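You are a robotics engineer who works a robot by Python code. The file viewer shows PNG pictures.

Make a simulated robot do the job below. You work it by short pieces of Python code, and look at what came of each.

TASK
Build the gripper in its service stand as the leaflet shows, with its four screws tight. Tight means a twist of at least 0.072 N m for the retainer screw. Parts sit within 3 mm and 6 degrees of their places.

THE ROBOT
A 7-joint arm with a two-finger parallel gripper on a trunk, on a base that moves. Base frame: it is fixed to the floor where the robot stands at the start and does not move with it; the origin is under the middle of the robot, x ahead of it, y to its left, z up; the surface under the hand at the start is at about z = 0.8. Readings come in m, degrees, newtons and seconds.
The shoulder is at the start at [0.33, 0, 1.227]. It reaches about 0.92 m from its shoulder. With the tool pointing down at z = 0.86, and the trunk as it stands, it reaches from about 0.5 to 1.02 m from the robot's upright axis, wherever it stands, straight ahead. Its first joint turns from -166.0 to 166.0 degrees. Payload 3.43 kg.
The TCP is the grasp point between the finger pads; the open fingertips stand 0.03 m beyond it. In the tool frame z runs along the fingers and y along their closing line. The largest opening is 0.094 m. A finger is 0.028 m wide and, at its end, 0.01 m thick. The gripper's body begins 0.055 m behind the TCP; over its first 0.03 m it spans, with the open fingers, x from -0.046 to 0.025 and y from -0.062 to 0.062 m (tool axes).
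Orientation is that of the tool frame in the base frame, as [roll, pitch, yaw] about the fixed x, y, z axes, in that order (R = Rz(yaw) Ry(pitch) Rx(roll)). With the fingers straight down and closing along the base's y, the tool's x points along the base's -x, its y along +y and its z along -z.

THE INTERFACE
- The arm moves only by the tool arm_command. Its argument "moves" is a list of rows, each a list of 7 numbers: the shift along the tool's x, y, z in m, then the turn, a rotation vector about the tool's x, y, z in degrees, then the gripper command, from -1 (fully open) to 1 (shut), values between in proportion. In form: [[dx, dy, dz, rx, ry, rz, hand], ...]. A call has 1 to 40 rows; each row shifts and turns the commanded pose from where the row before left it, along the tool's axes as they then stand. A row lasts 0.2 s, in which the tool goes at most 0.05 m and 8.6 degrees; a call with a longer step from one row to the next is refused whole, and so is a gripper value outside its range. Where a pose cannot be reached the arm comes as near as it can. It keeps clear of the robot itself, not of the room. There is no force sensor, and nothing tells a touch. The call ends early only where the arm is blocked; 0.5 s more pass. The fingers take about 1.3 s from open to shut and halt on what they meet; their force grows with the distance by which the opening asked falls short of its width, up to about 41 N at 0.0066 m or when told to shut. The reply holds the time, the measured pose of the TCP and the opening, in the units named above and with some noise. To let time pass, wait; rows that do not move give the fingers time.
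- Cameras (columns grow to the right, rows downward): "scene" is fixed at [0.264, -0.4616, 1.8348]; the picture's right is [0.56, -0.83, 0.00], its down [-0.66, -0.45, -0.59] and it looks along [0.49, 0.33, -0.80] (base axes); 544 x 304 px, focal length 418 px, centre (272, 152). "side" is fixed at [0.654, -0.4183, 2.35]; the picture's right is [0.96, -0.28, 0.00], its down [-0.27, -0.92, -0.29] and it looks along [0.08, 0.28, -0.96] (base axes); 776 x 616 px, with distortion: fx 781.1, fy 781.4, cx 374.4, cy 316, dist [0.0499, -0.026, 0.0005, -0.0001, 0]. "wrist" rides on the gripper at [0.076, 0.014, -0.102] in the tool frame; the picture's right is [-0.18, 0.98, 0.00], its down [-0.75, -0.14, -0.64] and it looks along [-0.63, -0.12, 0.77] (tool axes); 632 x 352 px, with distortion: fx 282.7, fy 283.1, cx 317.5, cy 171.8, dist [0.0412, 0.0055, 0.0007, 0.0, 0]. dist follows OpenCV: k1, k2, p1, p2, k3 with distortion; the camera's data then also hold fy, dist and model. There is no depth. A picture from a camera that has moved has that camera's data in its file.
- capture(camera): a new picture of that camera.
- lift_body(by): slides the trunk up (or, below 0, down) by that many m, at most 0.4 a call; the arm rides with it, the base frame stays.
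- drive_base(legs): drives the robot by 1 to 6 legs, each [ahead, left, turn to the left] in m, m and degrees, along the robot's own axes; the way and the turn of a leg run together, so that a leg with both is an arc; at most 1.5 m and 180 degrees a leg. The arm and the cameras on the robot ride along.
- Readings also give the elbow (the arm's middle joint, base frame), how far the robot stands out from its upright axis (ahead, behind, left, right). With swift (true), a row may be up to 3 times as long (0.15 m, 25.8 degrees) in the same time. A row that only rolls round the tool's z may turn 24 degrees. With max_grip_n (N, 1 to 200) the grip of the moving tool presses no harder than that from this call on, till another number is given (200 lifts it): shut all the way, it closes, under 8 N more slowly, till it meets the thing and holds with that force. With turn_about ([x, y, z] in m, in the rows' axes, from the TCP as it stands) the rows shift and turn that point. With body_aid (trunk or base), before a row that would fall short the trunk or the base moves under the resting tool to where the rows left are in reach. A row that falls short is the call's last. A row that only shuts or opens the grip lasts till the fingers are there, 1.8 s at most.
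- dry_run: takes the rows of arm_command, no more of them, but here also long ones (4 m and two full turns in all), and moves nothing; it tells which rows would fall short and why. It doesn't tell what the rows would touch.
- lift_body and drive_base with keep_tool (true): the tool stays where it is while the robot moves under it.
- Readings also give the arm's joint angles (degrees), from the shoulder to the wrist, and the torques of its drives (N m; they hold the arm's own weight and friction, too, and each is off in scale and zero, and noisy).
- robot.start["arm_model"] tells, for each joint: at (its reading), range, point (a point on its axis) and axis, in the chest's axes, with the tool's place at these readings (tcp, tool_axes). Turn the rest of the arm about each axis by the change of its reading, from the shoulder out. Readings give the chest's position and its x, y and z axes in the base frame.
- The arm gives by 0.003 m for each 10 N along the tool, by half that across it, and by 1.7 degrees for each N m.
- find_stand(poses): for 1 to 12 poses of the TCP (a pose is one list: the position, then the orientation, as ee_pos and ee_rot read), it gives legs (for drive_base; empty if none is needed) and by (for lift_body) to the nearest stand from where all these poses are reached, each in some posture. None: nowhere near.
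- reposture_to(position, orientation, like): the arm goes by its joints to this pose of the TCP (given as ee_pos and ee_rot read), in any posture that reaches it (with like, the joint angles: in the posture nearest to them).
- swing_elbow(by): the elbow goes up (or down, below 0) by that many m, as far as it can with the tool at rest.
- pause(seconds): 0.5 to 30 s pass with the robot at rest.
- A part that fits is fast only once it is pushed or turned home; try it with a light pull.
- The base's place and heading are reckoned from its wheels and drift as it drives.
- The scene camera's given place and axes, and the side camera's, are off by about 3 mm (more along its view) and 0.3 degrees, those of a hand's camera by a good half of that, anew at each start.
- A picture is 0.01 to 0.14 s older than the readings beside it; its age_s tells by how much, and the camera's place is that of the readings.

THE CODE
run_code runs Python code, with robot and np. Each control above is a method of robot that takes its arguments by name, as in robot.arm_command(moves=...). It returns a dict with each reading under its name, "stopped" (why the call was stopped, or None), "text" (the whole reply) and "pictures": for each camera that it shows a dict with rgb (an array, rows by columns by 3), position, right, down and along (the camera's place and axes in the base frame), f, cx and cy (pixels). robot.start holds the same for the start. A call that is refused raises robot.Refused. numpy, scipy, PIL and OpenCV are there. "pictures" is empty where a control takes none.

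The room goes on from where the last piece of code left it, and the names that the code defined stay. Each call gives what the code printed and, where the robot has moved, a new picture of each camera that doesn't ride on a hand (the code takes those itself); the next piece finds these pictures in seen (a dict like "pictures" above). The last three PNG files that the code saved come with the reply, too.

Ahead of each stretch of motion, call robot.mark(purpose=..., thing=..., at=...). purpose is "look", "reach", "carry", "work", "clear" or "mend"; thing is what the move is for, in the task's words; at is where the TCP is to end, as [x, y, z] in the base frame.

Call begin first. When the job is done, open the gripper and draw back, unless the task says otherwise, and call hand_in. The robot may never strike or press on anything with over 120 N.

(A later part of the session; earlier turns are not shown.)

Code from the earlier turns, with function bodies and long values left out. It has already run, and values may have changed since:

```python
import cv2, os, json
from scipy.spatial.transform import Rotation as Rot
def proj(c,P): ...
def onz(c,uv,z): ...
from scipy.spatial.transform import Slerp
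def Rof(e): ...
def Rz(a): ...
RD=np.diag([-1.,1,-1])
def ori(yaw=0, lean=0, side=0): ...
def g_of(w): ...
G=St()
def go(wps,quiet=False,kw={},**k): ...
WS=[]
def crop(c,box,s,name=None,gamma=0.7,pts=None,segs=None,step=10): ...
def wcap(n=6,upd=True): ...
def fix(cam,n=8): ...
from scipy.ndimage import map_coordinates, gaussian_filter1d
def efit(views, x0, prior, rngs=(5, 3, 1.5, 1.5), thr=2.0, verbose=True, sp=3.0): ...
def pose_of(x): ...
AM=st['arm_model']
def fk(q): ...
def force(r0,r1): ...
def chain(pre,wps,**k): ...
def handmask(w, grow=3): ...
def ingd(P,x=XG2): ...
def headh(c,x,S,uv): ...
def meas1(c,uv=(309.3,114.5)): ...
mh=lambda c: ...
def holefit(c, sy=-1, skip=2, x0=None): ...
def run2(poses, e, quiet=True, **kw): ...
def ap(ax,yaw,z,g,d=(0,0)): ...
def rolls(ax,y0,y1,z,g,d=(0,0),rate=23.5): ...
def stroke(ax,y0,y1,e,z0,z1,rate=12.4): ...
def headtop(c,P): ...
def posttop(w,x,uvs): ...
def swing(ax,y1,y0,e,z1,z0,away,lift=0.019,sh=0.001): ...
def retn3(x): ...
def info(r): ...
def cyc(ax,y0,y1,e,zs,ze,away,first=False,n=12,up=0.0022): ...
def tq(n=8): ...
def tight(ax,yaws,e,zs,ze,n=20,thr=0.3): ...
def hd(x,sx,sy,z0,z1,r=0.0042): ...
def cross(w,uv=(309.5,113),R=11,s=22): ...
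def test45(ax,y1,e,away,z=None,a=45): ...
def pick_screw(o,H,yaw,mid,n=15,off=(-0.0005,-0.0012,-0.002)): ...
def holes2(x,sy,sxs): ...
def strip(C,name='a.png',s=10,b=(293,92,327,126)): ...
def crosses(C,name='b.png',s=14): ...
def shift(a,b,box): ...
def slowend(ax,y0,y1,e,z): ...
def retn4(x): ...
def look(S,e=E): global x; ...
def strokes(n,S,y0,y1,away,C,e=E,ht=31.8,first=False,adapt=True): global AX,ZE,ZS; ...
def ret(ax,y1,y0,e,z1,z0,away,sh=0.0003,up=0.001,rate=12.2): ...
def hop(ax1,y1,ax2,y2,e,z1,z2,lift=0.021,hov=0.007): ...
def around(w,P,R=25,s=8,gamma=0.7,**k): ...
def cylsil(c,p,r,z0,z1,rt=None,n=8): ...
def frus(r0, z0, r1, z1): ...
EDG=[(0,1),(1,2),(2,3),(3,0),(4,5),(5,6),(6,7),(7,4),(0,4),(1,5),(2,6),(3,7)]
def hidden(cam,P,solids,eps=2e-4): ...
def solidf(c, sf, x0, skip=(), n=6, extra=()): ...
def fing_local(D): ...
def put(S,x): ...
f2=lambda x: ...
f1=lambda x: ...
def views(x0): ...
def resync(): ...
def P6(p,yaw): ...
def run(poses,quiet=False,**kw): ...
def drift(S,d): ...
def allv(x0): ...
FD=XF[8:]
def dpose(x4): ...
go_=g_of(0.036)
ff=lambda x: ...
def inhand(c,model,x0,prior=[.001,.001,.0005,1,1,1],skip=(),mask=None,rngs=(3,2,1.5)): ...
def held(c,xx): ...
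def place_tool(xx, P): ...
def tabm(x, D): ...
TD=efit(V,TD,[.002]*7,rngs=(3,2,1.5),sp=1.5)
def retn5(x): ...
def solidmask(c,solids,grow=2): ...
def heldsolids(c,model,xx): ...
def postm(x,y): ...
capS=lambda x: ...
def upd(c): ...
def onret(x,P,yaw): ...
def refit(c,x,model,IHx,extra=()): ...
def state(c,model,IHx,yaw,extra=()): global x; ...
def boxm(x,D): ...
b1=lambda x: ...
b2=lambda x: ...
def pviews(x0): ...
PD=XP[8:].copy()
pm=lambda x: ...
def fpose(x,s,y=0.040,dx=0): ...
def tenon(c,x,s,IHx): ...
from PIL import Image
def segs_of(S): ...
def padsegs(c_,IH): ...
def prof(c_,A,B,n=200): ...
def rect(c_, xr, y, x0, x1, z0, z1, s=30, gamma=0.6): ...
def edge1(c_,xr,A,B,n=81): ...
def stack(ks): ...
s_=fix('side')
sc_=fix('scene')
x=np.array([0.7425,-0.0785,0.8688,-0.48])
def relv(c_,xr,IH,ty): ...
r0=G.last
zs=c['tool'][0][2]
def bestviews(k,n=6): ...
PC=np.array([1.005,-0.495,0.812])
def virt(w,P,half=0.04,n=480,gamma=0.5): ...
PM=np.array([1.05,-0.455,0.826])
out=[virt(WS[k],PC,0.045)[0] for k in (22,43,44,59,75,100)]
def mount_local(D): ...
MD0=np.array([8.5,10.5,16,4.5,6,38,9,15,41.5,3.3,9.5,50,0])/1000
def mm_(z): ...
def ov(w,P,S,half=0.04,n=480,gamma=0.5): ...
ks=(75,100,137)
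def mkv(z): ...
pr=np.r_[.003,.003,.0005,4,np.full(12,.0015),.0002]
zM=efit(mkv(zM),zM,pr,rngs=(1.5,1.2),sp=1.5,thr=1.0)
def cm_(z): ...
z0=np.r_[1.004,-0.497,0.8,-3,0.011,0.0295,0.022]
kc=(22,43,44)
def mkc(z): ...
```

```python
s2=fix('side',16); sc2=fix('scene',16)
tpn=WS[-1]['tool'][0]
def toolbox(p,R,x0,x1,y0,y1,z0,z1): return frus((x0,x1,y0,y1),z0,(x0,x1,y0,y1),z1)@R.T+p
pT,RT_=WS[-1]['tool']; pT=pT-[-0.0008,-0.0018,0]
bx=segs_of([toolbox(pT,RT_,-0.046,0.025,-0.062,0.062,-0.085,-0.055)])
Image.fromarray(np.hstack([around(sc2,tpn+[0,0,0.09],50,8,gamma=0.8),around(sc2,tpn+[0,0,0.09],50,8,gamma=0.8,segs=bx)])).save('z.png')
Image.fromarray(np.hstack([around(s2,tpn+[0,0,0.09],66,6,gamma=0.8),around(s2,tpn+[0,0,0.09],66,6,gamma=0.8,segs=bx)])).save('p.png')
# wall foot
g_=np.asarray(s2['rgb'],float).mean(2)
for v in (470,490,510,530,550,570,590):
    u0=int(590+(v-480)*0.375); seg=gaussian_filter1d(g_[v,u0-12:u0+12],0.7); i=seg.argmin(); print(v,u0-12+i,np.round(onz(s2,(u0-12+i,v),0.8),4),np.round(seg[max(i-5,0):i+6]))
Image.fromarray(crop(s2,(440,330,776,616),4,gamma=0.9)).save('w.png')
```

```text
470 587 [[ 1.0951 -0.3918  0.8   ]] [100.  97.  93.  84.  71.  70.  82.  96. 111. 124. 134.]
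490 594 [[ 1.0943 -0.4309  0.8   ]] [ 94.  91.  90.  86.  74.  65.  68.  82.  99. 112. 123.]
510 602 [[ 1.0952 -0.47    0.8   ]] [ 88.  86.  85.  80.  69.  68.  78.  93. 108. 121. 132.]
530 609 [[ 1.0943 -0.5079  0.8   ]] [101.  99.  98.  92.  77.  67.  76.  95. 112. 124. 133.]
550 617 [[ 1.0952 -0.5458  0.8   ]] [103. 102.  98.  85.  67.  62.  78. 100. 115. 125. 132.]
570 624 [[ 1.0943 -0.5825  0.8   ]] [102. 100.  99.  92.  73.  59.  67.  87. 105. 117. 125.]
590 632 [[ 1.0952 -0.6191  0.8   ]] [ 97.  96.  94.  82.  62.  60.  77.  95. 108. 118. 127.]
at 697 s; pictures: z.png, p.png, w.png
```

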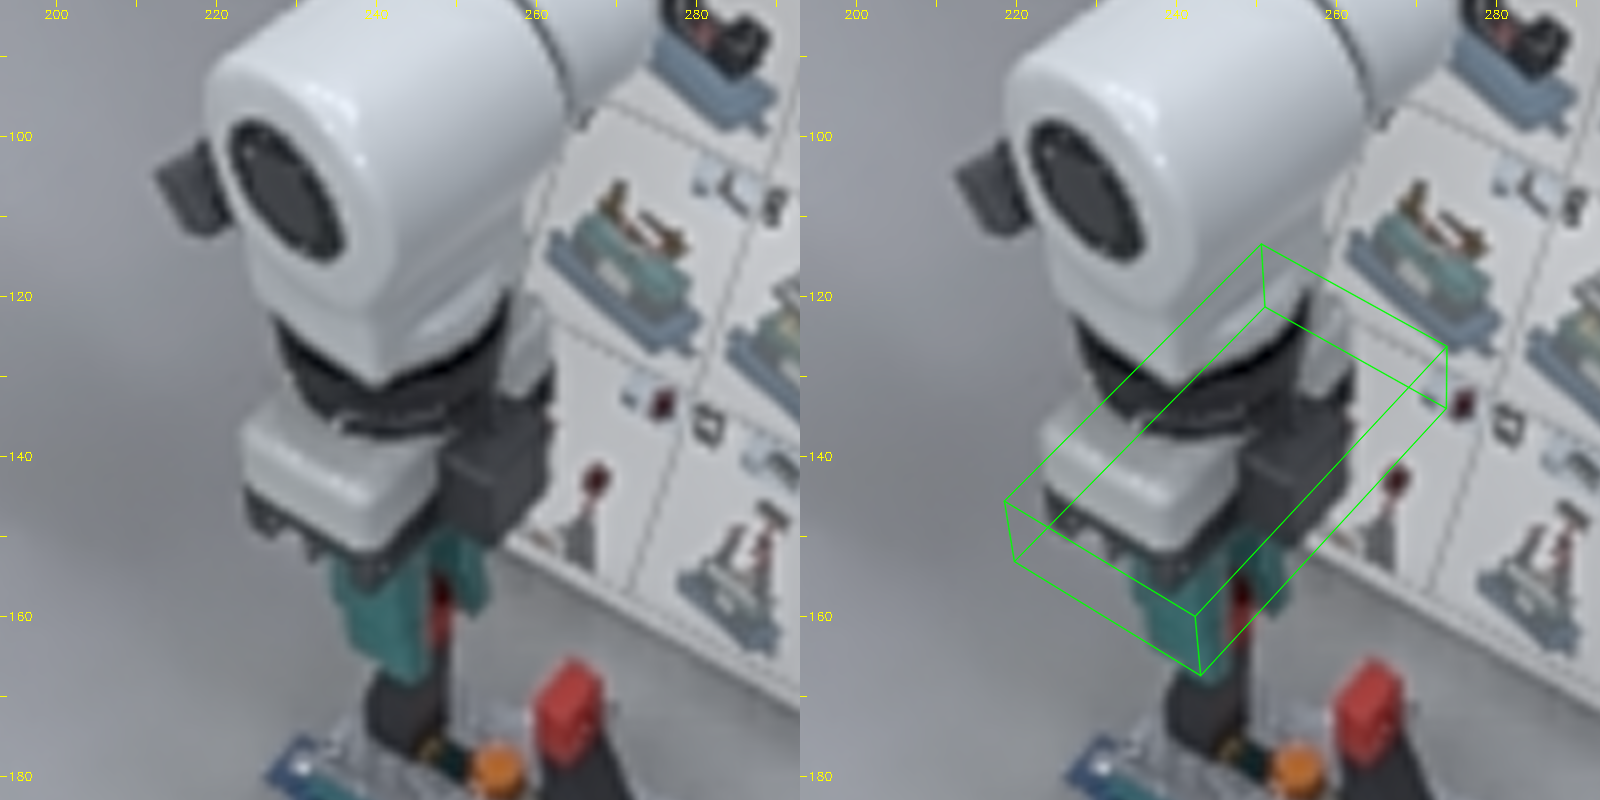

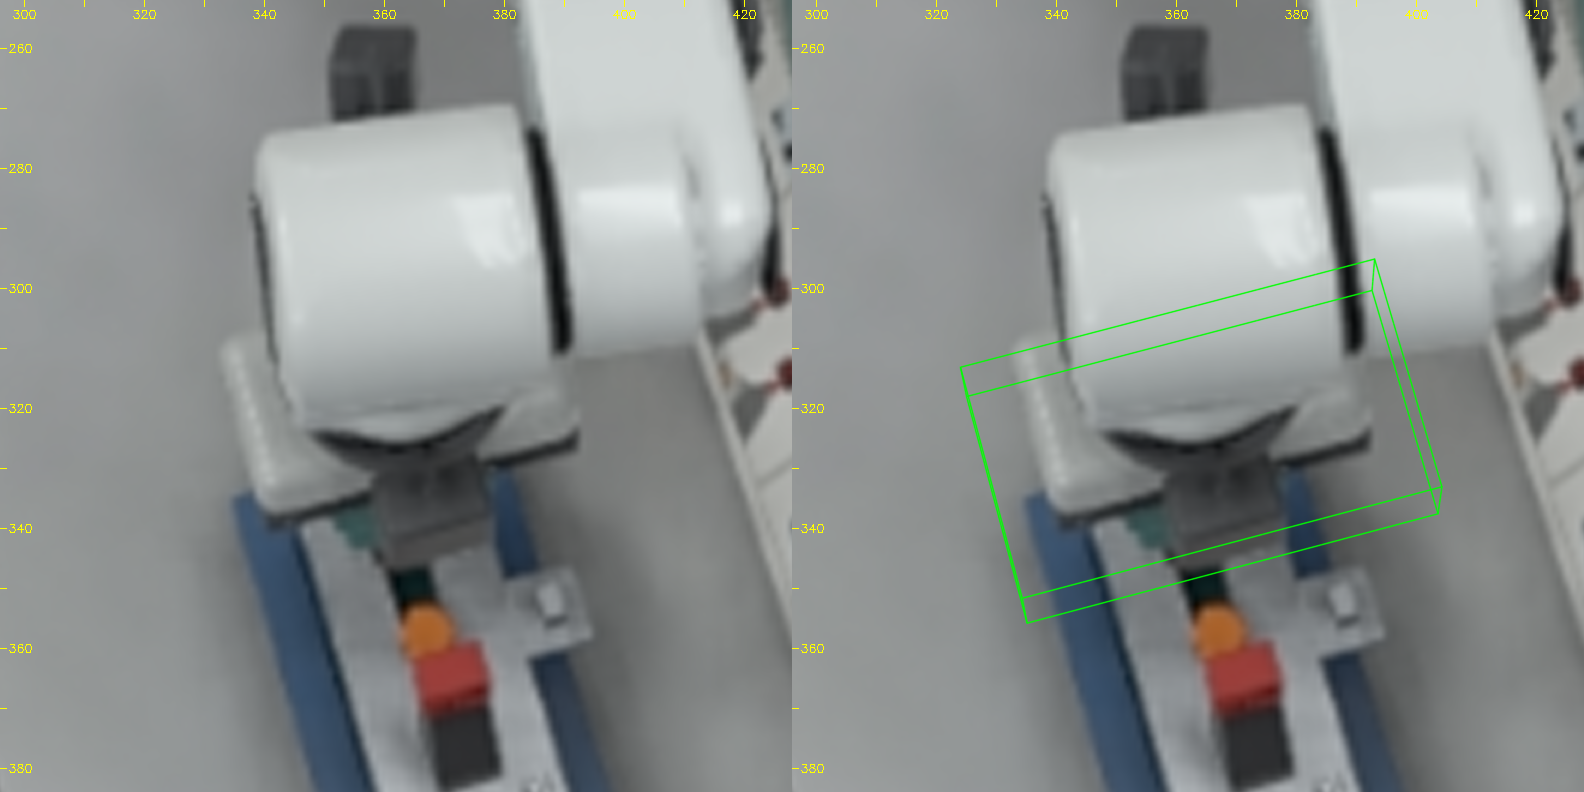

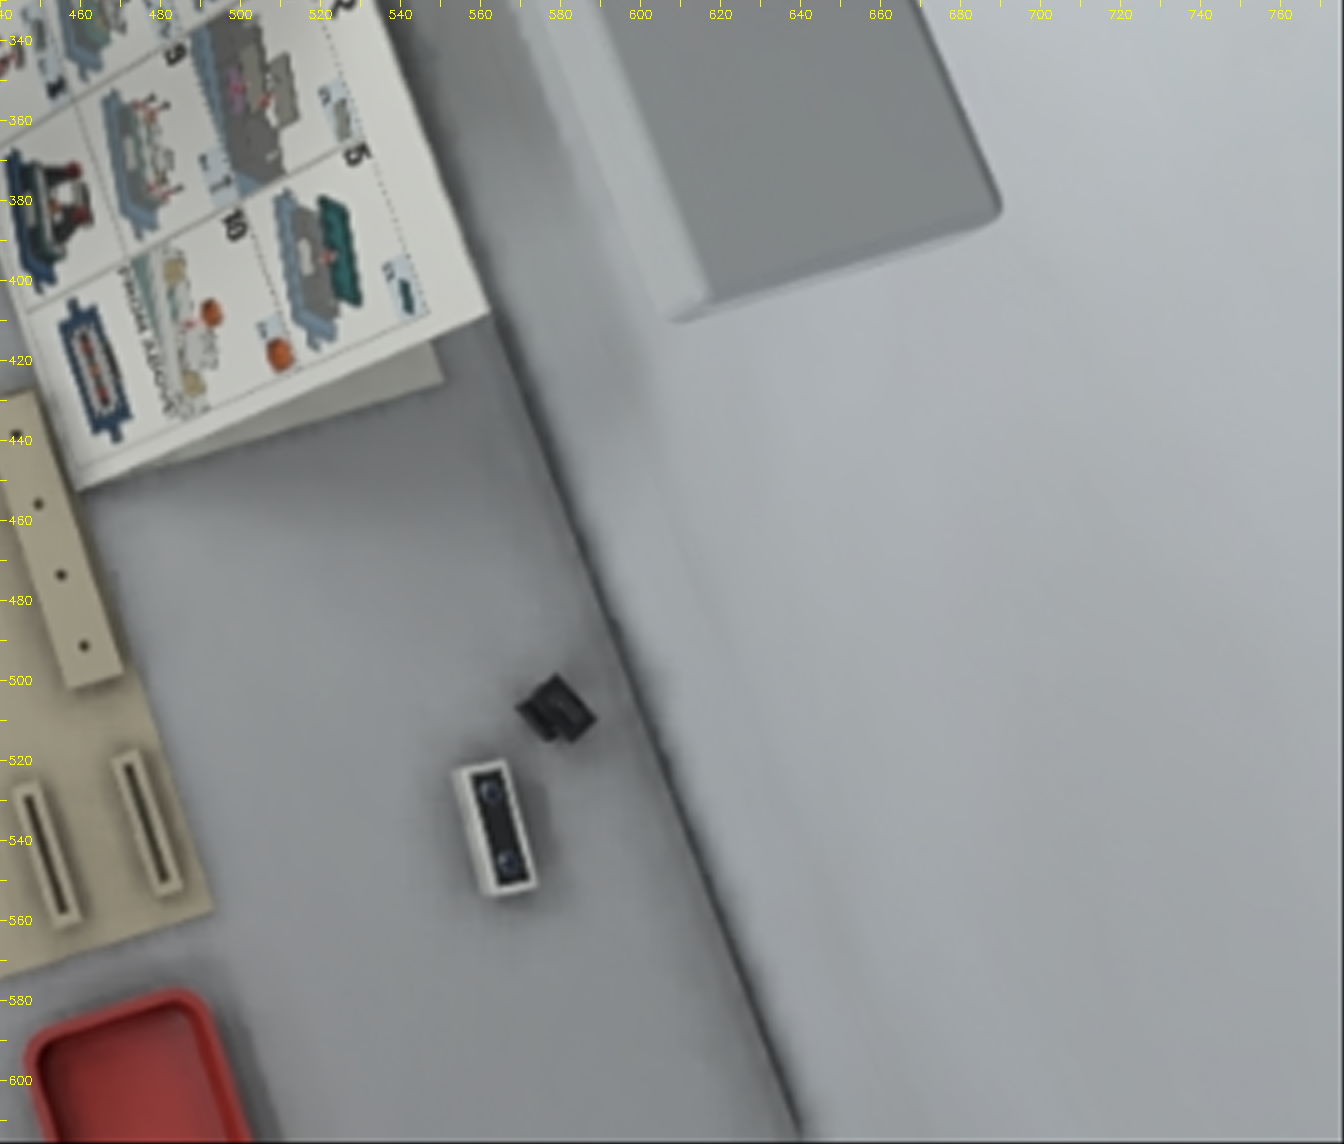

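```python
last=None
for i,(p,R,g,r) in enumerate(G.log):
    q=np.array(r['joint angles'])
    if last is None or np.abs(q-last).max()>15:
        yaw=np.degrees(np.arctan2(*(Rof(r['ee_rot'])@RD)[[1,0],0]))
        print(i,np.round(r['ee_pos'],2),int(yaw),q.round().astype(int),np.round(r['elbow'],2),np.round(r['chest position'],2),r['stands out'])
        last=q
print(robot.start['text'])
```

```text
.   1.23] [0.749, 0.45, 0.433, 0.29]
6 [ 0.75 -0.04  0.87] -90 [-50  72  99 103 -71 -86  35] [0.59 0.25 1.11] [0.33 0.   1.23] [0.848, 0.45, 0.322, 0.29]
11 [0.65 0.31 0.9 ] -52 [-95  78  97  99 -77 -85  48] [0.33 0.36 1.14] [0.33 0.   1.23] [0.71, 0.45, 0.45, 0.29]
14 [ 0.74 -0.08  0.89] -89 [-44  73  95 105 -72 -89  29] [0.61 0.22 1.12] [0.33 0.   1.23] [0.845, 0.45, 0.294, 0.29]
20 [ 0.8  -0.45  0.89] -90 [ 19  75  81  42 -74 -85  30] [ 0.66 -0.15  1.14] [0.33 0.   1.23] [0.901, 0.45, 0.29, 0.497]
23 [ 0.72 -0.08  0.9 ] -89 [-46  74  96 110 -72 -90  25] [0.6  0.23 1.12] [0.33 0.   1.23] [0.823, 0.45, 0.302, 0.29]
29 [ 0.85 -0.45  0.86] -90 [ 35  75  34   3 -34 -78  54] [ 0.62 -0.23  1.16] [ 0.33 -0.    1.23] [0.934, 0.45, 0.29, 0.5]
31 [ 0.77 -0.08  0.9 ] -89 [-44  65  85 101 -66 -99  36] [0.6  0.21 1.07] [0.33 0.   1.23] [0.868, 0.45, 0.29, 0.29]
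35 [0.78 0.15 0.89] -111 [-68  69  89  93 -69 -92  86] [0.49 0.31 1.09] [0.33 0.   1.23] [0.849, 0.45, 0.388, 0.29]
38 [ 0.74 -0.07  0.91] -90 [-47  68  88 107 -69 -98  33] [0.59 0.23 1.09] [0.33 0.   1.23] [0.846, 0.45, 0.304, 0.29]
43 [0.63 0.41 0.87] -89 [-99  73  93  83 -73 -85 104] [0.31 0.35 1.11] [ 0.33 -0.    1.23] [0.683, 0.45, 0.517, 0.29]
46 [ 0.74 -0.08  0.92] -90 [-45  68  87 106 -69 -99  31] [0.6  0.22 1.09] [ 0.33 -0.    1.23] [0.847, 0.45, 0.296, 0.29]
51 [ 0.78 -0.27  0.88] -90 [-14  67  83  81 -66 -93  25] [0.67 0.05 1.08] [0.33 0.   1.23] [0.888, 0.45, 0.29, 0.314]
54 [ 0.74 -0.04  0.91] -90 [-51  68  89 107 -69 -98  36] [0.57 0.24 1.09] [0.33 0.   1.23] [0.844, 0.45, 0.323, 0.29]
60 [ 0.79 -0.39  0.89] -89 [  7  70  78  58 -67 -90  26] [ 0.68 -0.08  1.11] [ 0.33 -0.    1.23] [0.897, 0.45, 0.29, 0.436]
63 [ 0.74 -0.12  0.91] -90 [-39  67  88 104 -68 -98  27] [0.62 0.19 1.09] [0.33 0.   1.23] [0.848, 0.45, 0.29, 0.29]
77 [0.75 0.35 0.89] -93 [-81  73  88  76 -73 -87  99] [0.42 0.35 1.12] [0.33 0.   1.23] [0.806, 0.45, 0.456, 0.29]
80 [ 0.74 -0.05  0.92] -89 [-50  68  88 107 -70 -98  34] [0.58 0.24 1.09] [0.33 0.   1.23] [0.844, 0.45, 0.318, 0.29]
86 [ 0.85 -0.27  0.88] -90 [ -9  69  81  65 -68 -89  35] [0.68 0.02 1.1 ] [ 0.33 -0.    1.23] [0.946, 0.45, 0.29, 0.317]
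90 [ 0.77 -0.13  0.93] 66 [ -36   68   83  100  -69 -100 -126] [0.63 0.17 1.09] [ 0.33 -0.    1.23] [0.872, 0.45, 0.29, 0.29]
94 [ 0.76 -0.14  0.9 ] -134 [-33  81 100  99 -80 -81  67] [0.66 0.17 1.16] [ 0.33 -0.    1.23] [0.863, 0.45, 0.29, 0.29]
101 [ 0.77 -0.12  0.9 ] 66 [ -36   74   93   98  -74  -90 -129] [0.64 0.18 1.12] [ 0.33 -0.    1.22] [0.871, 0.45, 0.29, 0.29]
103 [ 0.76 -0.14  0.9 ] -132 [-32  85 103  99 -83 -78  64] [0.66 0.17 1.18] [0.33 0.   1.22] [0.865, 0.45, 0.29, 0.29]
105 [ 0.85 -0.3   0.88] -90 [ -3  80  97  60 -84 -78  32] [ 0.7  -0.02  1.15] [ 0.33 -0.    1.22] [0.949, 0.45, 0.29, 0.353]
108 [ 0.72 -0.01  0.93] 100 [ -55   82   99  111  -80  -85 -158] [0.57 0.28 1.17] [ 0.33 -0.    1.22] [0.827, 0.45, 0.349, 0.29]
112 [ 0.73 -0.02  0.9 ] 66 [ -54   83  103  109  -79  -81 -124] [0.58 0.27 1.17] [0.33 0.   1.22] [0.832, 0.45, 0.345, 0.29]
114 [ 0.73 -0.01  0.9 ] -133 [-53  84 103 109 -80 -80  76] [0.58 0.27 1.17] [0.33 0.   1.22] [0.835, 0.45, 0.344, 0.29]
118 [ 0.72 -0.03  0.92] 61 [ -55   68   88  112  -70 -100 -118] [0.56 0.26 1.09] [ 0.33 -0.    1.22] [0.822, 0.45, 0.338, 0.29]
120 [ 0.73 -0.01  0.9 ] -134 [-53  84 104 109 -80 -78  77] [0.58 0.27 1.18] [ 0.33 -0.    1.23] [0.835, 0.45, 0.344, 0.29]
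121 [ 0.72 -0.03  0.9 ] 63 [ -55   64   89  112  -66 -100 -118] [0.55 0.25 1.07] [ 0.33 -0.    1.23] [0.822, 0.45, 0.335, 0.29]
122 [ 0.73 -0.01  0.9 ] -134 [-53  84 104 109 -80 -78  76] [0.58 0.27 1.18] [ 0.33 -0.    1.23] [0.834, 0.45, 0.344, 0.29]
125 [ 0.72 -0.03  0.9 ] 64 [ -55   67   91  111  -68  -98 -119] [0.56 0.26 1.08] [0.33 0.   1.23] [0.823, 0.45, 0.336, 0.29]
126 [ 0.71 -0.02  0.9 ] 13 [-55  72  96 112 -71 -92 -71] [0.56 0.27 1.11] [ 0.33 -0.    1.23] [0.817, 0.45, 0.345, 0.29]
127 [ 0.72 -0.01  0.9 ] -60 [-55  80 101 110 -77 -83   3] [0.57 0.28 1.15] [ 0.33 -0.    1.23] [0.825, 0.45, 0.348, 0.29]
128 [ 0.73 -0.01  0.9 ] -134 [-52  84 105 108 -80 -78  77] [0.59 0.27 1.18] [ 0.33 -0.    1.23] [0.836, 0.45, 0.343, 0.29]
130 [ 0.72 -0.01  0.9 ] -94 [-54  81 102 110 -78 -81  37] [0.57 0.28 1.16] [0.33 0.   1.23] [0.828, 0.45, 0.346, 0.29]
131 [ 0.73 -0.01  0.9 ] -119 [-53  83 104 109 -80 -80  62] [0.58 0.27 1.18] [0.33 0.   1.22] [0.834, 0.45, 0.344, 0.29]
134 [ 0.72 -0.02  0.9 ] -177 [-53  83 105 111 -78 -79 117] [0.58 0.27 1.18] [0.33 0.   1.23] [0.822, 0.45, 0.343, 0.29]
135 [ 0.72 -0.02  0.9 ] 142 [-54  84 105 111 -79 -78 158] [0.58 0.28 1.18] [ 0.33 -0.    1.23] [0.824, 0.45, 0.347, 0.29]
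138 [ 0.84 -0.34  0.88] -90 [  2  75  87  54 -76 -83  34] [ 0.69 -0.05  1.13] [0.33 0.   1.22] [0.946, 0.45, 0.29, 0.388]
141 [ 0.76 -0.01  0.93] 101 [ -52   67   84  104  -69 -101 -150] [0.57 0.25 1.09] [0.33 0.   1.23] [0.861, 0.45, 0.333, 0.29]
145 [ 0.77 -0.03  0.9 ] -62 [-49  80  99 101 -78 -84   9] [0.6  0.25 1.15] [ 0.33 -0.    1.23] [0.87, 0.45, 0.323, 0.29]
146 [ 0.76 -0.01  0.9 ] 102 [ -54   65   87  103  -66  -98 -149] [0.56 0.25 1.07] [0.33 0.   1.23] [0.86, 0.45, 0.332, 0.29]
147 [ 0.77 -0.03  0.9 ] -62 [-49  79 100 101 -78 -83   9] [0.6  0.25 1.16] [0.33 0.   1.23] [0.87, 0.45, 0.321, 0.29]
158 [ 0.77 -0.02  0.9 ] -17 [-49  79  99 100 -78 -83 -35] [0.6  0.25 1.15] [0.33 0.   1.23] [0.872, 0.45, 0.323, 0.29]
159 [ 0.77 -0.03  0.9 ] -62 [-48  82 101 101 -80 -81   8] [0.6  0.25 1.17] [0.33 0.   1.23] [0.87, 0.45, 0.32, 0.29]
160 [ 0.77 -0.02  0.9 ] -17 [-49  79  99 100 -78 -83 -35] [0.59 0.25 1.15] [0.33 0.   1.23] [0.874, 0.45, 0.323, 0.29]
161 [ 0.77 -0.03  0.9 ] -62 [-48  82 102 100 -79 -80   8] [0.6  0.25 1.17] [0.33 0.   1.23] [0.871, 0.45, 0.32, 0.29]
162 [ 0.84 -0.37  0.88] -90 [  9  78  95  45 -85 -78  35] [ 0.68 -0.1   1.15] [ 0.33 -0.    1.23] [0.948, 0.45, 0.29, 0.423]
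165 [ 0.72 -0.14  0.93] -68 [-34  84  99 106 -82 -84  -4] [0.65 0.18 1.18] [ 0.33 -0.    1.22] [0.832, 0.45, 0.29, 0.29]
168 [ 0.72 -0.12  0.9 ] 131 [-34  90 109 108 -85 -72 154] [0.66 0.18 1.22] [ 0.33 -0.    1.22] [0.825, 0.45, 0.29, 0.29]
181 [ 0.77 -0.13  0.91] 14 [-33  90 104  98 -88 -76 -80] [0.66 0.17 1.19] [0.33 0.   1.2 ] [0.879, 0.45, 0.29, 0.29]
182 [ 0.76 -0.14  0.9 ] -112 [-31  91 106  99 -89 -74  44] [0.67 0.16 1.19] [0.33 0.   1.2 ] [0.868, 0.45, 0.29, 0.29]
187 [ 0.72 -0.07  0.94] -28 [-46  81 103 108 -77 -80 -36] [0.61 0.24 1.21] [0.33 0.   1.28] [0.83, 0.45, 0.307, 0.29]
190 [ 0.74 -0.08  0.94] -60 [  2  76  97  95 -75 -84 -38] [0.82 0.24 1.19] [0.46 0.29 1.28] [0.764, 0.45, 0.343, 0.416]
196 [0.92 0.2  0.86] 70 [ -40   65   96   90  -64  -84 -123] [0.74 0.48 1.12] [0.46 0.29 1.28] [0.884, 0.45, 0.343, 0.343]
198 [ 0.74 -0.11  0.97] -90 [  6  80  96  92 -80 -84  -8] [0.82 0.21 1.21] [0.46 0.29 1.28] [0.762, 0.45, 0.343, 0.443]
207 [1.   0.26 0.86] -95 [-38  75 104  72 -79 -72  57] [0.76 0.48 1.17] [0.46 0.29 1.28] [0.954, 0.45, 0.343, 0.343]
209 [ 0.74 -0.05  0.97] -90 [ -3  79  96 102 -78 -87 -10] [0.83 0.27 1.2 ] [0.46 0.29 1.28] [0.767, 0.45, 0.343, 0.387]
218 [0.77 0.43 0.87] -104 [-82  80 118 113 -70 -69  67] [0.55 0.65 1.2 ] [0.46 0.29 1.28] [0.731, 0.45, 0.427, 0.343]
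221 [ 0.74 -0.11  1.01] -90 [  7  76  86  93 -77 -95  -8] [0.82 0.21 1.19] [0.46 0.29 1.28] [0.763, 0.45, 0.343, 0.447]
240 [0.94 0.57 0.86] 9 [-70  68  93  69 -70 -80 -10] [0.62 0.6  1.14] [0.46 0.29 1.28] [0.852, 0.45, 0.408, 0.343]
243 [ 0.74 -0.05  1.01] -90 [ -3  77  89 104 -77 -94 -10] [0.83 0.28 1.2 ] [0.46 0.29 1.28] [0.767, 0.45, 0.343, 0.384]
time: 0.0
ee_pos: [0.6109, 0.2374, 1.1486]
ee_rot: [179.9, 0.1, 180.0]
width: 0.0942
joint angles: [-92.9, 85.0, 64.6, 114.3, -96.1, -115.2, -21.6]
joint torques: [1.22, 12.89, -7.3, 0.28, -0.76, -0.18, 0.16]
elbow: [0.3459, 0.3736, 1.2129]
trunk travel left (down, up): [-0.422, 0.188]
robot x, y, heading: [0.0017, 0.0062, 0.0]
stands out: [0.686, 0.45, 0.439, 0.29]
chest position: [0.3283, 0.0008, 1.2257]
chest axes: [[1.0, 0.0, -0.0001], [0.0, 1.0, -0.0001], [0.0001, 0.0001, 1.0]]
at 697 s; pictures: none, as the robot has not moved
```

```python
QL=np.array(AM['range'])
def ikstep(q,p,R,it=30):
    q=np.array(q,float)
    for _ in range(it):
        t,Rt,J,pt=fk(q); e=np.r_[p-t,Rot.from_matrix(R@Rt.T).as_rotvec()]
        if np.linalg.norm(e)<1e-5: break
        dq=J.T@np.linalg.solve(J@J.T+1e-4*np.eye(6),e); q=np.clip(q+np.degrees(dq)*min(1,0.2/max(np.abs(dq).max(),1e-9)),QL[:,0],QL[:,1])
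    return q,np.linalg.norm(e)
def chestof(b,z): return np.r_[np.array(b[:2])+Rz(b[2])[:2,:2]@[0.3285,0],z],Rz(b[2])
def track(q,ch,wps):
    # wps: list of (p,R) in base frame
    out=[]; t,Rt,_,_=fk(q); p0,R0=ch[0]+ch[1]@t,ch[1]@Rt
    for p,R in wps:
        n=max(2,int(np.linalg.norm(p-p0)/0.02),int(np.degrees(Rot.from_matrix(R@R0.T).magnitude())/4)); sl=Slerp([0,1],Rot.from_matrix([R0,R]))
        for s in np.linspace(0,1,n+1)[1:]:
            q,e=ikstep(q,ch[1].T@(p0+(p-p0)*s-ch[0]),ch[1].T@sl([s]).as_matrix()[0])
        out.append((q.copy(),e)); p0,R0=p,R
    return out
def body(q,ch):
    t,Rt,J,pt=fk(q); W=lambda v:ch[0]+ch[1]@v
    ax=J[3:].T; wc=t-Rt[:,2]*0.205; a6=ax[5]
    # forearm axis meets the q6 axis at wf
    s=np.linalg.lstsq(np.c_[ax[4],-a6],wc-pt[4],rcond=None)[0]; wf=wc+a6*s[1]; side=np.sign(s[1])*a6
    S=[]
    for a in np.linspace(0,1,8): S.append((W(pt[1]+(pt[3]-pt[1])*a),0.065,'upper'))
    for a in np.linspace(0,1,4): S.append((W(pt[3]+(pt[4]-pt[3])*a),0.06,'elbow'))
    for a in np.linspace(0,1,8): S.append((W(pt[4]+(wf-pt[4])*a),0.042,'fore'))
    u=np.cross(a6,Rt[:,2]); 
    for ph in np.linspace(0,2*np.pi,16,endpoint=False):
        d=np.cos(ph)*u+np.sin(ph)*Rt[:,2]
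        S+=[(W(wc-side*0.04+d*0.042),0,'wrist'),(W(wc+side*0.04+d*0.042),0,'wrist'),(W(wc+side*0.105+d*0.034),0,'link')]
        S.append((W(t-Rt[:,2]*0.11+0.04*(np.cos(ph)*Rt[:,0]+np.sin(ph)*Rt[:,1])),0,'flange'))
    for b in ((-0.025,0.025,-0.055,0.055,-0.10,-0.055),(-0.046,0,-0.018,0.018,-0.10,-0.055),(0.055,0.105,-0.002,0.030,-0.135,-0.09)):
        for v in toolbox(t,Rt,*b): S.append((W(v),0,'hand'))
    return S,np.degrees(np.arctan2(*(ch[1]@ax[4])[[1,0]]))
def clear(q,ch,dr=(0,0)):
    S,az=body(q,ch); wall=min((1.095+dr[0]-p[0]-r,n) for p,r,n in S)
    A=np.array([0.868+dr[0],0.808]);B=np.array([1.017+dr[0],1.067]); L=[]
    for p,r,n in S:
        t=np.clip((p[[0,2]]-A)@(B-A)/((B-A)@(B-A)),0,1); d=p[[0,2]]-A-t*(B-A); dy=max(-0.29+dr[1]-p[1],p[1]-0.128-dr[1],0)
        L.append((np.sqrt(d@d+dy*dy)-r,n))
    lf=min(L); return 'wall %3.0f %-6s leaf %3.0f %-6s az %4.0f'%(wall[0]*1000,wall[1],lf[0]*1000,lf[1],az)
qn=np.array(G.last['joint angles']); print(clear(qn,(np.array(G.last['chest position']),np.eye(3))))
def gpose(P,yaw,lean,tip=0.008):
    R=ori(yaw,lean); return np.array(P)+R[:,2]*(tip-0.030),R
print(ori(0,12)[:,2])
gM=gpose([1.0477,-0.4546,0.84],24,12); gC=gpose([1.005,-0.495,0.815],-4,12); gA=gpose([0.7835,-0.078,0.909],0,12)
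for b in ((0.09,-0.42,0),(0.05,-0.30,-20),(0.03,-0.3,-20),(0.06,-0.2,-30),(0.10,-0.25,-40),(0.15,-0.3,-45),(0.15,-0.4,-30),(0.05,-0.35,0),(0.03,-0.40,0)):
    ch=chestof(b,1.278); o=track(qn,ch,[(gM[0]+[-0.08,0,0.1],gM[1]),gM,(gA[0]+[0,0,0.1],gA[1]),gA,(gC[0]+[-0.05,0,0.1],gC[1]),gC])
    print(b,np.round(ch[0],2))
    for k in (1,3,5): print('   ',o[k][0].round().astype(int),round(o[k][1],4),clear(o[k][0],ch))
```

```text
wall 192 elbow  leaf 145 elbow  az  -99
[ 0.2079  0.     -0.9781]
(0.09, -0.42, 0) [ 0.42 -0.42  1.28]
    [-28  66  82  57 -56 -76 -55] 0.0 wall  10 link   leaf  63 fore   az  -29
    [-98  70  93  94 -71 -77   4] 0.0 wall 283 hand   leaf 141 hand   az    4
    [-32  61  85  68 -55 -73 -33] 0.0 wall  48 link   leaf  81 fore   az  -36
(0.05, -0.3, -20) [ 0.36 -0.41  1.28]
    [-34  69  76  29 -60 -69 -41] 0.0 wall  14 hand   leaf  74 link   az  -15
    [-108   69   89   85  -70  -77    3] 0.0 wall 283 hand   leaf 141 hand   az    3
    [-41  64  80  47 -59 -68 -23] 0.0 wall  60 hand   leaf  93 fore   az  -26
(0.03, -0.3, -20) [ 0.34 -0.41  1.28]
    [-22  72  70   5 -63 -63 -28] 0.0 wall  14 hand   leaf  76 link   az   -2
    [-105   69   88   82  -70  -77    4] 0.0 wall 283 hand   leaf 141 hand   az    4
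    [-37  65  78  38 -61 -66 -18] 0.0 wall  60 hand   leaf  95 link   az  -21
(0.06, -0.2, -30) [ 0.34 -0.36  1.28]
    [-27  72  68   2 -61 -63 -32] 0.0002 wall  14 hand   leaf  75 link   az   -5
    [-115   72   93   90  -71  -75   -6] 0.0 wall 283 hand   leaf 141 hand   az   -6
    [-42  66  81  37 -63 -65 -23] 0.0 wall  60 hand   leaf  95 fore   az  -25
(0.1, -0.25, -40) [ 0.35 -0.46  1.28]
    [-57  70  78  26 -63 -67 -35] 0.0 wall  14 hand   leaf  74 link   az   -9
    [-127   71   88   75  -73  -76   12] 0.0 wall 283 hand   leaf 141 hand   az   11
    [-65  65  82  46 -62 -67 -18] 0.0 wall  60 hand   leaf  95 link   az  -21
(0.15, -0.3, -45) [ 0.38 -0.53  1.28]
    [-76  69  85  42 -65 -68 -38] 0.0 wall  13 hand   leaf  74 link   az  -11
    [-134   73   88   66  -78  -73   24] 0.0 wall 283 hand   leaf 141 hand   az   23
    [-83  65  88  57 -64 -67 -17] 0.0 wall  60 hand   leaf  95 link   az  -20
(0.15, -0.4, -30) [ 0.43 -0.56  1.28]
    [-74  67  87  60 -61 -72 -43] 0.0 wall  14 hand   leaf  74 link   az  -17
    [-126   73   89   67  -79  -74   29] 0.0 wall 283 hand   leaf 141 hand   az   28
    [-80  63  91  71 -60 -70 -21] 0.0 wall  60 hand   leaf  95 link   az  -24
(0.05, -0.35, 0) [ 0.38 -0.35  1.28]
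    [-12  68  77  36 -57 -72 -51] 0.0 wall  14 hand   leaf  68 fore   az  -24
    [-90  69  93  98 -67 -78  -8] 0.0 wall 283 hand   leaf 141 hand   az   -8
    [-17  63  80  51 -57 -70 -31] 0.0 wall  50 link   leaf  86 fore   az  -34
(0.03, -0.4, 0) [ 0.36 -0.4   1.28]
    [-13  69  76  29 -59 -69 -42] 0.0 wall  14 hand   leaf  74 link   az  -16
    [-88  69  89  87 -69 -78   1] 0.0 wall 283 hand   leaf 141 hand   az    1
    [-20  64  79  47 -59 -68 -24] 0.0 wall  59 link   leaf  93 fore   az  -27
at 697 s; pictures: none, as the robot has not moved
```

```python
def clear2(q,ch,dr=(0,0)):
    S,az=body(q,ch); d={}
    for p,r,n in S: d[n]=min(d.get(n,9),1.095+dr[0]-p[0]-r)
    return {k:int(v*1000) for k,v in d.items() if v<0.08}
b0=np.array([0.1362,0.2898,0.])
def simdrive(leg,q,tool,z=1.278,n=40):
    b=b0.copy(); worst=[]
    for i in range(n):
        b[:2]+=Rz(b[2]+leg[2]/n/2)[:2,:2]@np.array(leg[:2])/n; b[2]+=leg[2]/n; ch=chestof(b,z)
        q,e=ikstep(q,ch[1].T@(tool[0]-ch[0]),ch[1].T@tool[1])
        if i%8==7: print('  drive',b.round(2),q.round().astype(int),clear(q,ch))
    return b,q
up=(np.array([0.74,-0.06,1.04]),ori(-80))
qu=track(qn,chestof(b0,1.278),[up])[0][0]
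for leg in ((0.066,-0.605,-25),(0.08,-0.64,-25)):
    b,q=simdrive(leg,qu,up); ch=chestof(b,1.278); print(b,ch[0])
    o=track(q,ch,[(np.array([0.86,-0.42,1.0]),ori(0,5)),(gM[0]+[-0.04,-0.018,0.06],gM[1]),gM,(np.array([0.86,-0.42,1.0]),ori(10,12)),(gA[0]+[0,0,0.1],gA[1]),gA,(gC[0]+[-0.05,0,0.1],gC[1]),gC])
    for k in range(len(o)): print('   ',o[k][0].round().astype(int),round(o[k][1],4),clear(o[k][0],ch),clear2(o[k][0],ch))
```

```text
drive [ 0.14  0.17 -5.  ] [-30  78  88 124 -81 -99 -19] wall 198 elbow  leaf 172 elbow  az  -99
  drive [  0.14   0.05 -10.  ] [-65  79  90 134 -82 -97   1] wall 245 link   leaf 203 hand   az  -79
  drive [  0.13  -0.07 -15.  ] [-97  82  91 129 -83 -94  33] wall 255 link   leaf 203 hand   az  -47
  drive [  0.1   -0.19 -20.  ] [-113   84   90  110  -84  -92   63] wall 291 link   leaf 203 hand   az  -17
  drive [  0.07  -0.31 -25.  ] [-114   85   89   81  -85  -90   88] wall 296 hand   leaf 203 hand   az    8
[  0.0702  -0.3104 -25.    ] [ 0.3679 -0.4492  1.278 ]
    [-78  76  86  95 -73 -91 -41] 0.0 wall 159 link   leaf 136 hand   az  -41 {}
    [-55  72  83  59 -61 -79 -55] 0.0 wall  49 link   leaf 110 link   az  -29 {'fore': 56, 'wrist': 74, 'link': 49, 'flange': 73, 'hand': 53}
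    [-46  69  81  36 -62 -69 -42] 0.0 wall  14 hand   leaf  74 link   az  -16 {'fore': 29, 'wrist': 39, 'link': 27, 'flange': 33, 'hand': 13}
    [-80  75  87 101 -67 -89 -55] 0.0 wall 181 link   leaf 149 hand   az  -45 {}
    [-115   79   85   85  -80  -82    6] 0.0 wall 283 hand   leaf 191 hand   az    6 {}
    [-115   71   90   80  -74  -75    9] 0.0 wall 283 hand   leaf 141 hand   az    8 {}
    [-63  71  85  77 -63 -80 -35] 0.0 wall  96 link   leaf 132 link   az  -38 {}
    [-52  64  84  52 -62 -68 -23] 0.0 wall  60 hand   leaf  94 fore   az  -26 {'fore': 66, 'link': 60, 'flange': 78, 'hand': 59}
  drive [ 0.15  0.16 -5.  ] [-31  78  88 126 -81 -99 -19] wall 198 elbow  leaf 172 elbow  az  -99
  drive [  0.15   0.03 -10.  ] [-68  79  91 136 -82 -97   3] wall 245 link   leaf 203 hand   az  -77
  drive [  0.13  -0.1  -15.  ] [-101   82   91  128  -83  -94   37] wall 259 link   leaf 203 hand   az  -43
  drive [  0.11  -0.22 -20.  ] [-115   84   90  107  -84  -91   68] wall 296 hand   leaf 203 hand   az  -12
  drive [  0.08  -0.35 -25.  ] [-114   85   89   75  -85  -90   95] wall 296 hand   leaf 203 hand   az   15
[  0.0763  -0.3473 -25.    ] [ 0.374  -0.4861  1.278 ]
    [-83  76  87  96 -74 -90 -37] 0.0 wall 163 link   leaf 136 hand   az  -37 {}
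    [-59  72  84  62 -62 -79 -52] 0.0 wall  52 link   leaf 109 link   az  -27 {'fore': 58, 'wrist': 75, 'link': 52, 'flange': 73, 'hand': 53}
    [-51  69  82  39 -62 -69 -40] 0.0 wall  13 hand   leaf  74 link   az  -14 {'fore': 31, 'wrist': 40, 'link': 30, 'flange': 33, 'hand': 13}
    [-85  76  87 102 -67 -88 -50] 0.0 wall 185 link   leaf 149 hand   az  -41 {}
    [-115   80   84   79  -81  -82   12] 0.0 wall 283 hand   leaf 191 hand   az   12 {}
    [-115   72   89   75  -76  -74   15] 0.0 wall 283 hand   leaf 141 hand   az   15 {}
    [-68  71  86  79 -64 -79 -32] 0.0 wall  99 link   leaf 131 link   az  -36 {}
    [-57  65  86  54 -62 -67 -21] 0.0 wall  60 hand   leaf  95 link   az  -23 {'fore': 68, 'link': 63, 'flange': 78, 'hand': 59}
at 697 s; pictures: none, as the robot has not moved
```

```python
robot.mark(purpose='work',thing='pad',at=[0.744,-0.0465,0.968])
pA=np.r_[G.p[:2],zs-0.005]; pB=np.r_[G.p[:2],zs-0.0005]
r=go([(pA,None,None,0.012)],ramp=1,quiet=True); print(force(r0,r))
robot.mark(purpose='clear',thing='pad',at=[0.742,-0.055,1.03])
pre=[(pB,G.R,1),(pB,G.R,go_)]
r=run(chain(pre,[(pB+[0,0,0.04],None,None,0.03),(pB+[-0.002,-0.008,0.062],None,g_of(0.042),0.03)]))
c=wcap(8)
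Image.fromarray(np.clip(c['rgb'],0,255).astype(np.uint8)).resize((1264,704),Image.LANCZOS).save('w.png')
```

```text
[ 0.9 -0.1 13.8]
t 700.1 pos [ 0.7422 -0.0538  1.0284] err mm [ 1.2  1.7 -1. ] rot err [-0.47 -0.19 -0.02] w 0.0422 stop None
   q [-1.6, 78.7, 87.0, 103.1, -79.7, -95.4, -9.5] tq [0.86, 14.32, -9.17, 2.82, -0.83, -0.13, 0.1]
pic 187 tool [ 0.743  -0.0536  1.0285] cmd-true mm [-2.  -1.9  0.9] deg [ 0.53  0.3  -0.  ] ori [ -0.11   0.02 -91.18]
at 700 s; pictures: scene, side, w.png
```

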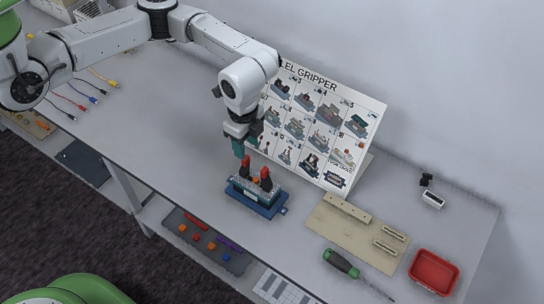

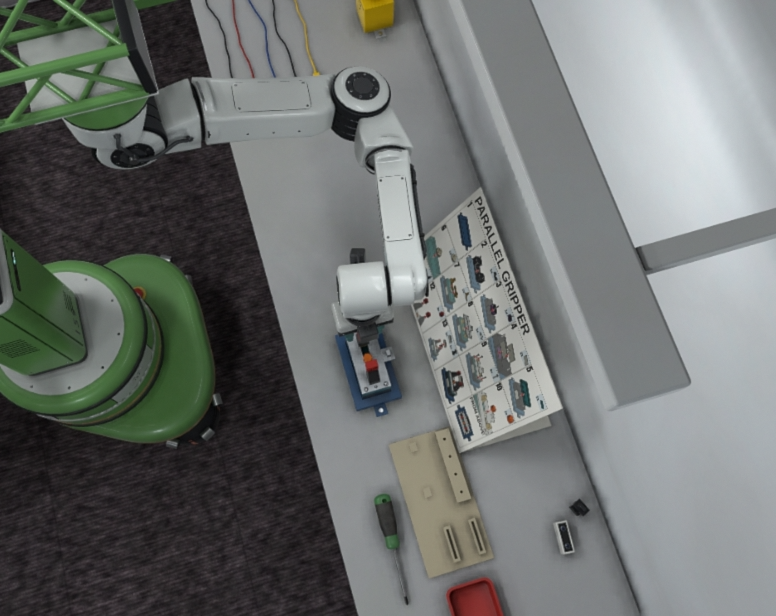

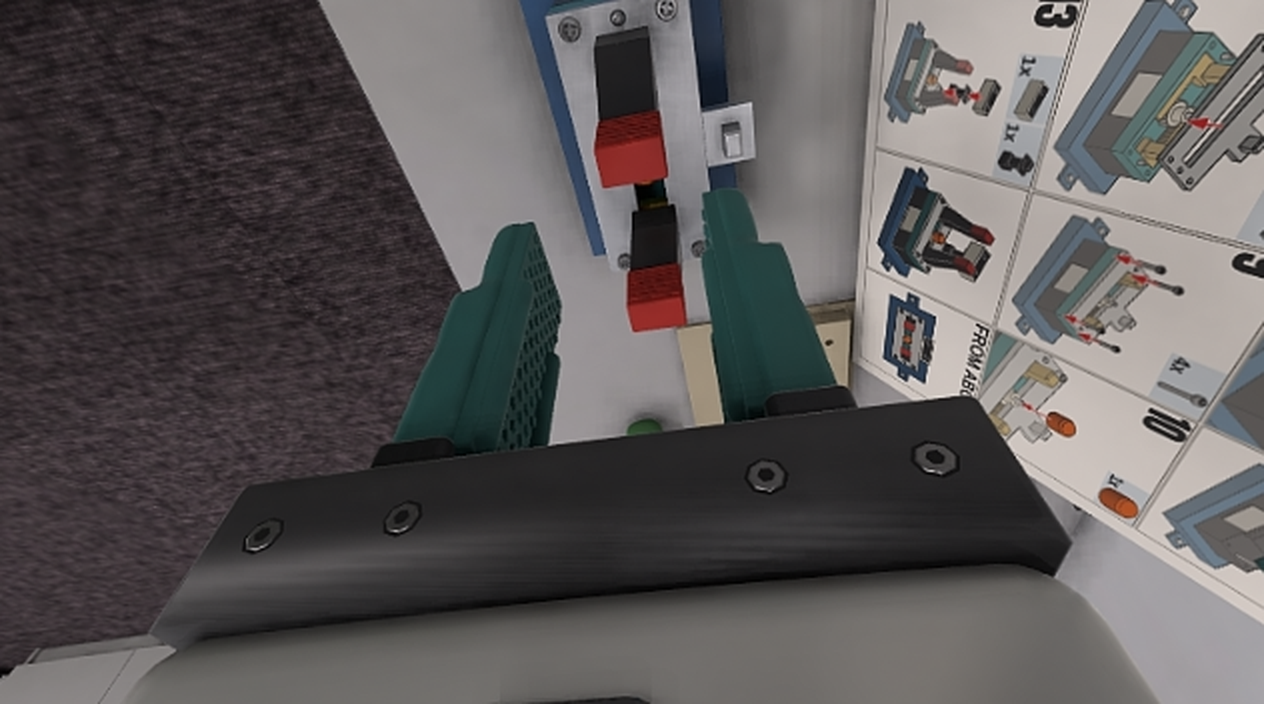

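```python
def fp_local(): 
    return fing_local(FD)[:2]+[frus((-PD[0],PD[0],FD[7]-PD[1],FD[7]+PD[1]),FD[3],(-PD[0],PD[0],FD[7]-PD[1],FD[7]+PD[1]),FD[3]+PD[2])]
fpm=lambda z:put(fp_local(),z)
def both(x): return fpm(np.r_[fpose(x,1),0,0])+fpm(np.r_[fpose(x,-1),0,0])
def retfit(c,x,extra=(),pr=[.003,.003,.001,1],rngs=(4,2,1.5)):
    mk=handmask(c['width'],1)*solidmask(c,both(x)+list(extra))
    return efit([(c,retn5,mk*solidmask(c,capS(x),1))],x,pr,rngs=rngs,sp=1.5)
def fingers(c,x,extra=()):
    o=[]
    for s in (1,-1):
        z0=np.r_[fpose(x,s),0,0]; oth=fpm(np.r_[fpose(x,-s),0,0])
        g=solidf(c,fpm,z0,extra=oth+list(extra)); z=efit([(c,g,handmask(c['width'],1))],z0,[.001,.002,.0002,0.7,0.5,0.5],rngs=(3,1.5,1.2),sp=1.5,verbose=False)
        p,R=pose_of(z); print('finger',s,'base',np.round(ingd(p,x)*1000,1),'pad top',np.round(ingd(p+R@[0,FD[7],FD[3]+PD[2]],x)*1000,1),np.round(z[3:],1)); o.append(g(z))
    return np.concatenate(o)
x=retfit(c,x); S=fingers(c,x); XB=x.copy()
print(TD)
a=around(c,x[:3]+[0.01,0,0.04],90,5,segs=list(S)+list(retn5(x))); Image.fromarray(a).save('z.png')
robot.mark(purpose='reach',thing='camera mount',at=[1.043,-0.457,0.862])
r=robot.drive_base(legs=[[0.066,-0.605,-25]],keep_tool=True); print(r['text'])
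```

```text
fit [ 0.7434 -0.0778  0.8688 -0.8135] 
  sd [0.     0.0001 0.0002 0.0533] n [221] med [0.1]
finger 1 base [ 0.4 40.4  1.1] pad top [ 1.9 30.7 87.1] [-1.5  0.4  1.1]
finger -1 base [  0.2 -39.4   1.1] pad top [ -0.1 -30.7  87.2] [178.9  -0.2   0.2]
[0.0518 0.0129 0.0412 0.0001 0.0039 0.006  0.0109]
time: 705.7
ee_pos: [0.7407, -0.0553, 1.0292]
ee_rot: [-179.6, -0.1, 88.5]
width: 0.0422
joint angles: [-66.5, 81.3, 93.5, 133.9, -81.6, -93.6, 13.5]
joint torques: [0.52, 11.04, -7.41, 2.86, -0.89, -0.24, 0.11]
elbow: [0.7033, 0.27, 1.2159]
trunk travel left (down, up): [-0.473, 0.137]
robot x, y, heading: [0.139, 0.054, -10.6]
stands out: [0.717, 0.45, 0.391, 0.347]
chest position: [0.4635, -0.0116, 1.2774]
chest axes: [[0.9832, -0.1825, -0.0001], [0.1825, 0.9832, -0.0001], [0.0002, 0.0001, 1.0]]
cut short: leg 1
at 706 s; pictures: scene, side, z.png
```

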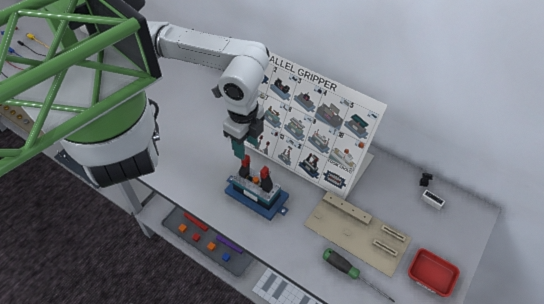

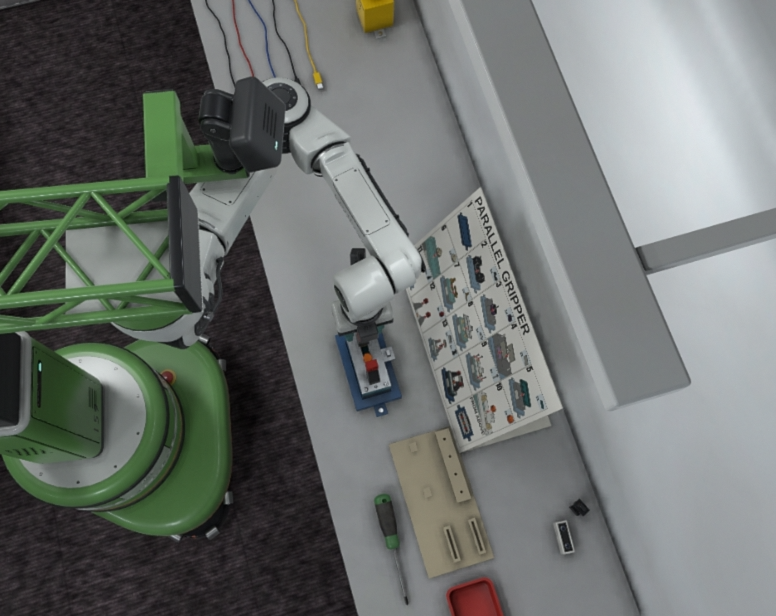

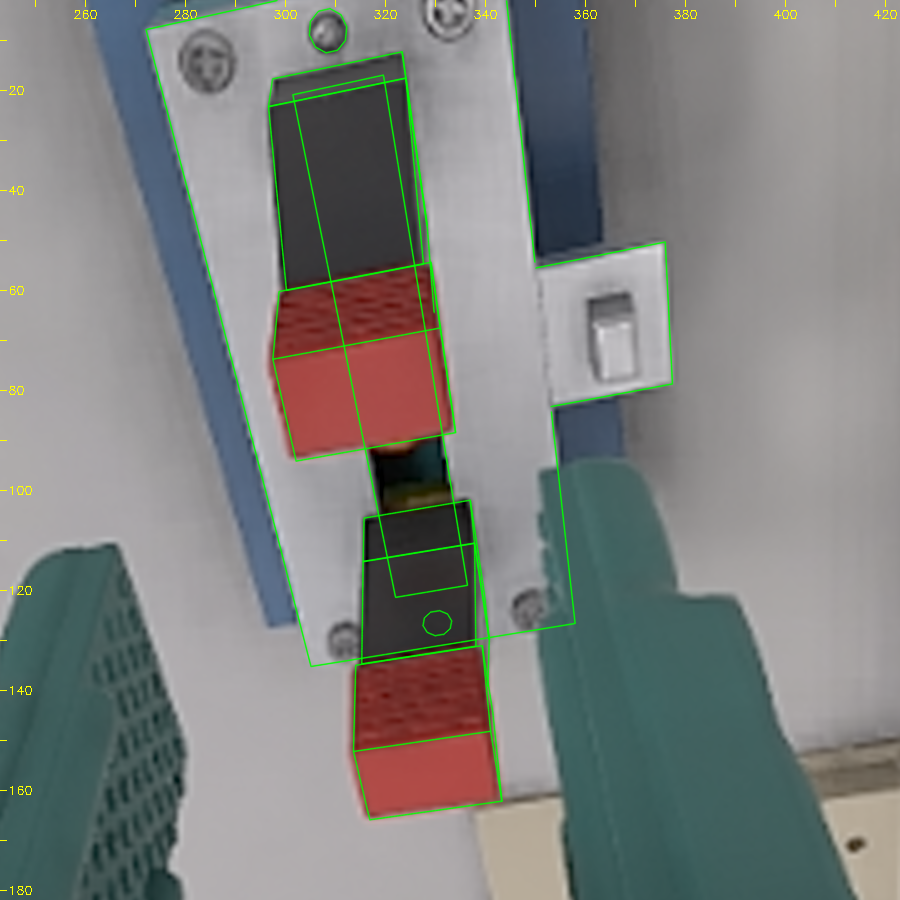

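```python
print(r['stopped'])
r=robot.drive_base(legs=[[0.046,-0.369,-14.4]]); print(r['text'])
G.last=r; G.p=np.array(r['ee_pos']); G.R=Rof(r['ee_rot']); c=wcap(8); G.p,G.R=c['tool'][0].copy(),c['tool'][1].copy(); G.off=np.zeros(3); G.Roff=np.eye(3)
Image.fromarray(np.clip(c['rgb'],0,255).astype(np.uint8)).resize((1264,704),Image.LANCZOS).save('w.png')
```

```text
None
time: 708.2
ee_pos: [0.6276, -0.5664, 1.0285]
ee_rot: [-179.7, -0.1, 73.9]
width: 0.0422
joint angles: [-66.5, 81.3, 93.5, 133.9, -81.6, -93.7, 13.5]
joint torques: [0.76, 10.91, -6.98, 2.4, -0.82, -0.23, 0.17]
elbow: [0.6703, -0.2397, 1.2179]
trunk travel left (down, up): [-0.473, 0.137]
robot x, y, heading: [0.0709, -0.3147, -25.2]
stands out: [0.717, 0.45, 0.391, 0.348]
chest position: [0.3727, -0.4547, 1.2779]
chest axes: [[0.9056, -0.4242, -0.0002], [0.4242, 0.9056, 0.0001], [0.0002, -0.0001, 1.0]]
pic 188 tool [ 0.6286 -0.5653  1.0289] cmd-true mm [-1.  -1.1 -0.4] deg [0.08 0.03 0.03] ori [  -0.14    0.25 -106.13]
at 708 s; pictures: scene, side, w.png
```

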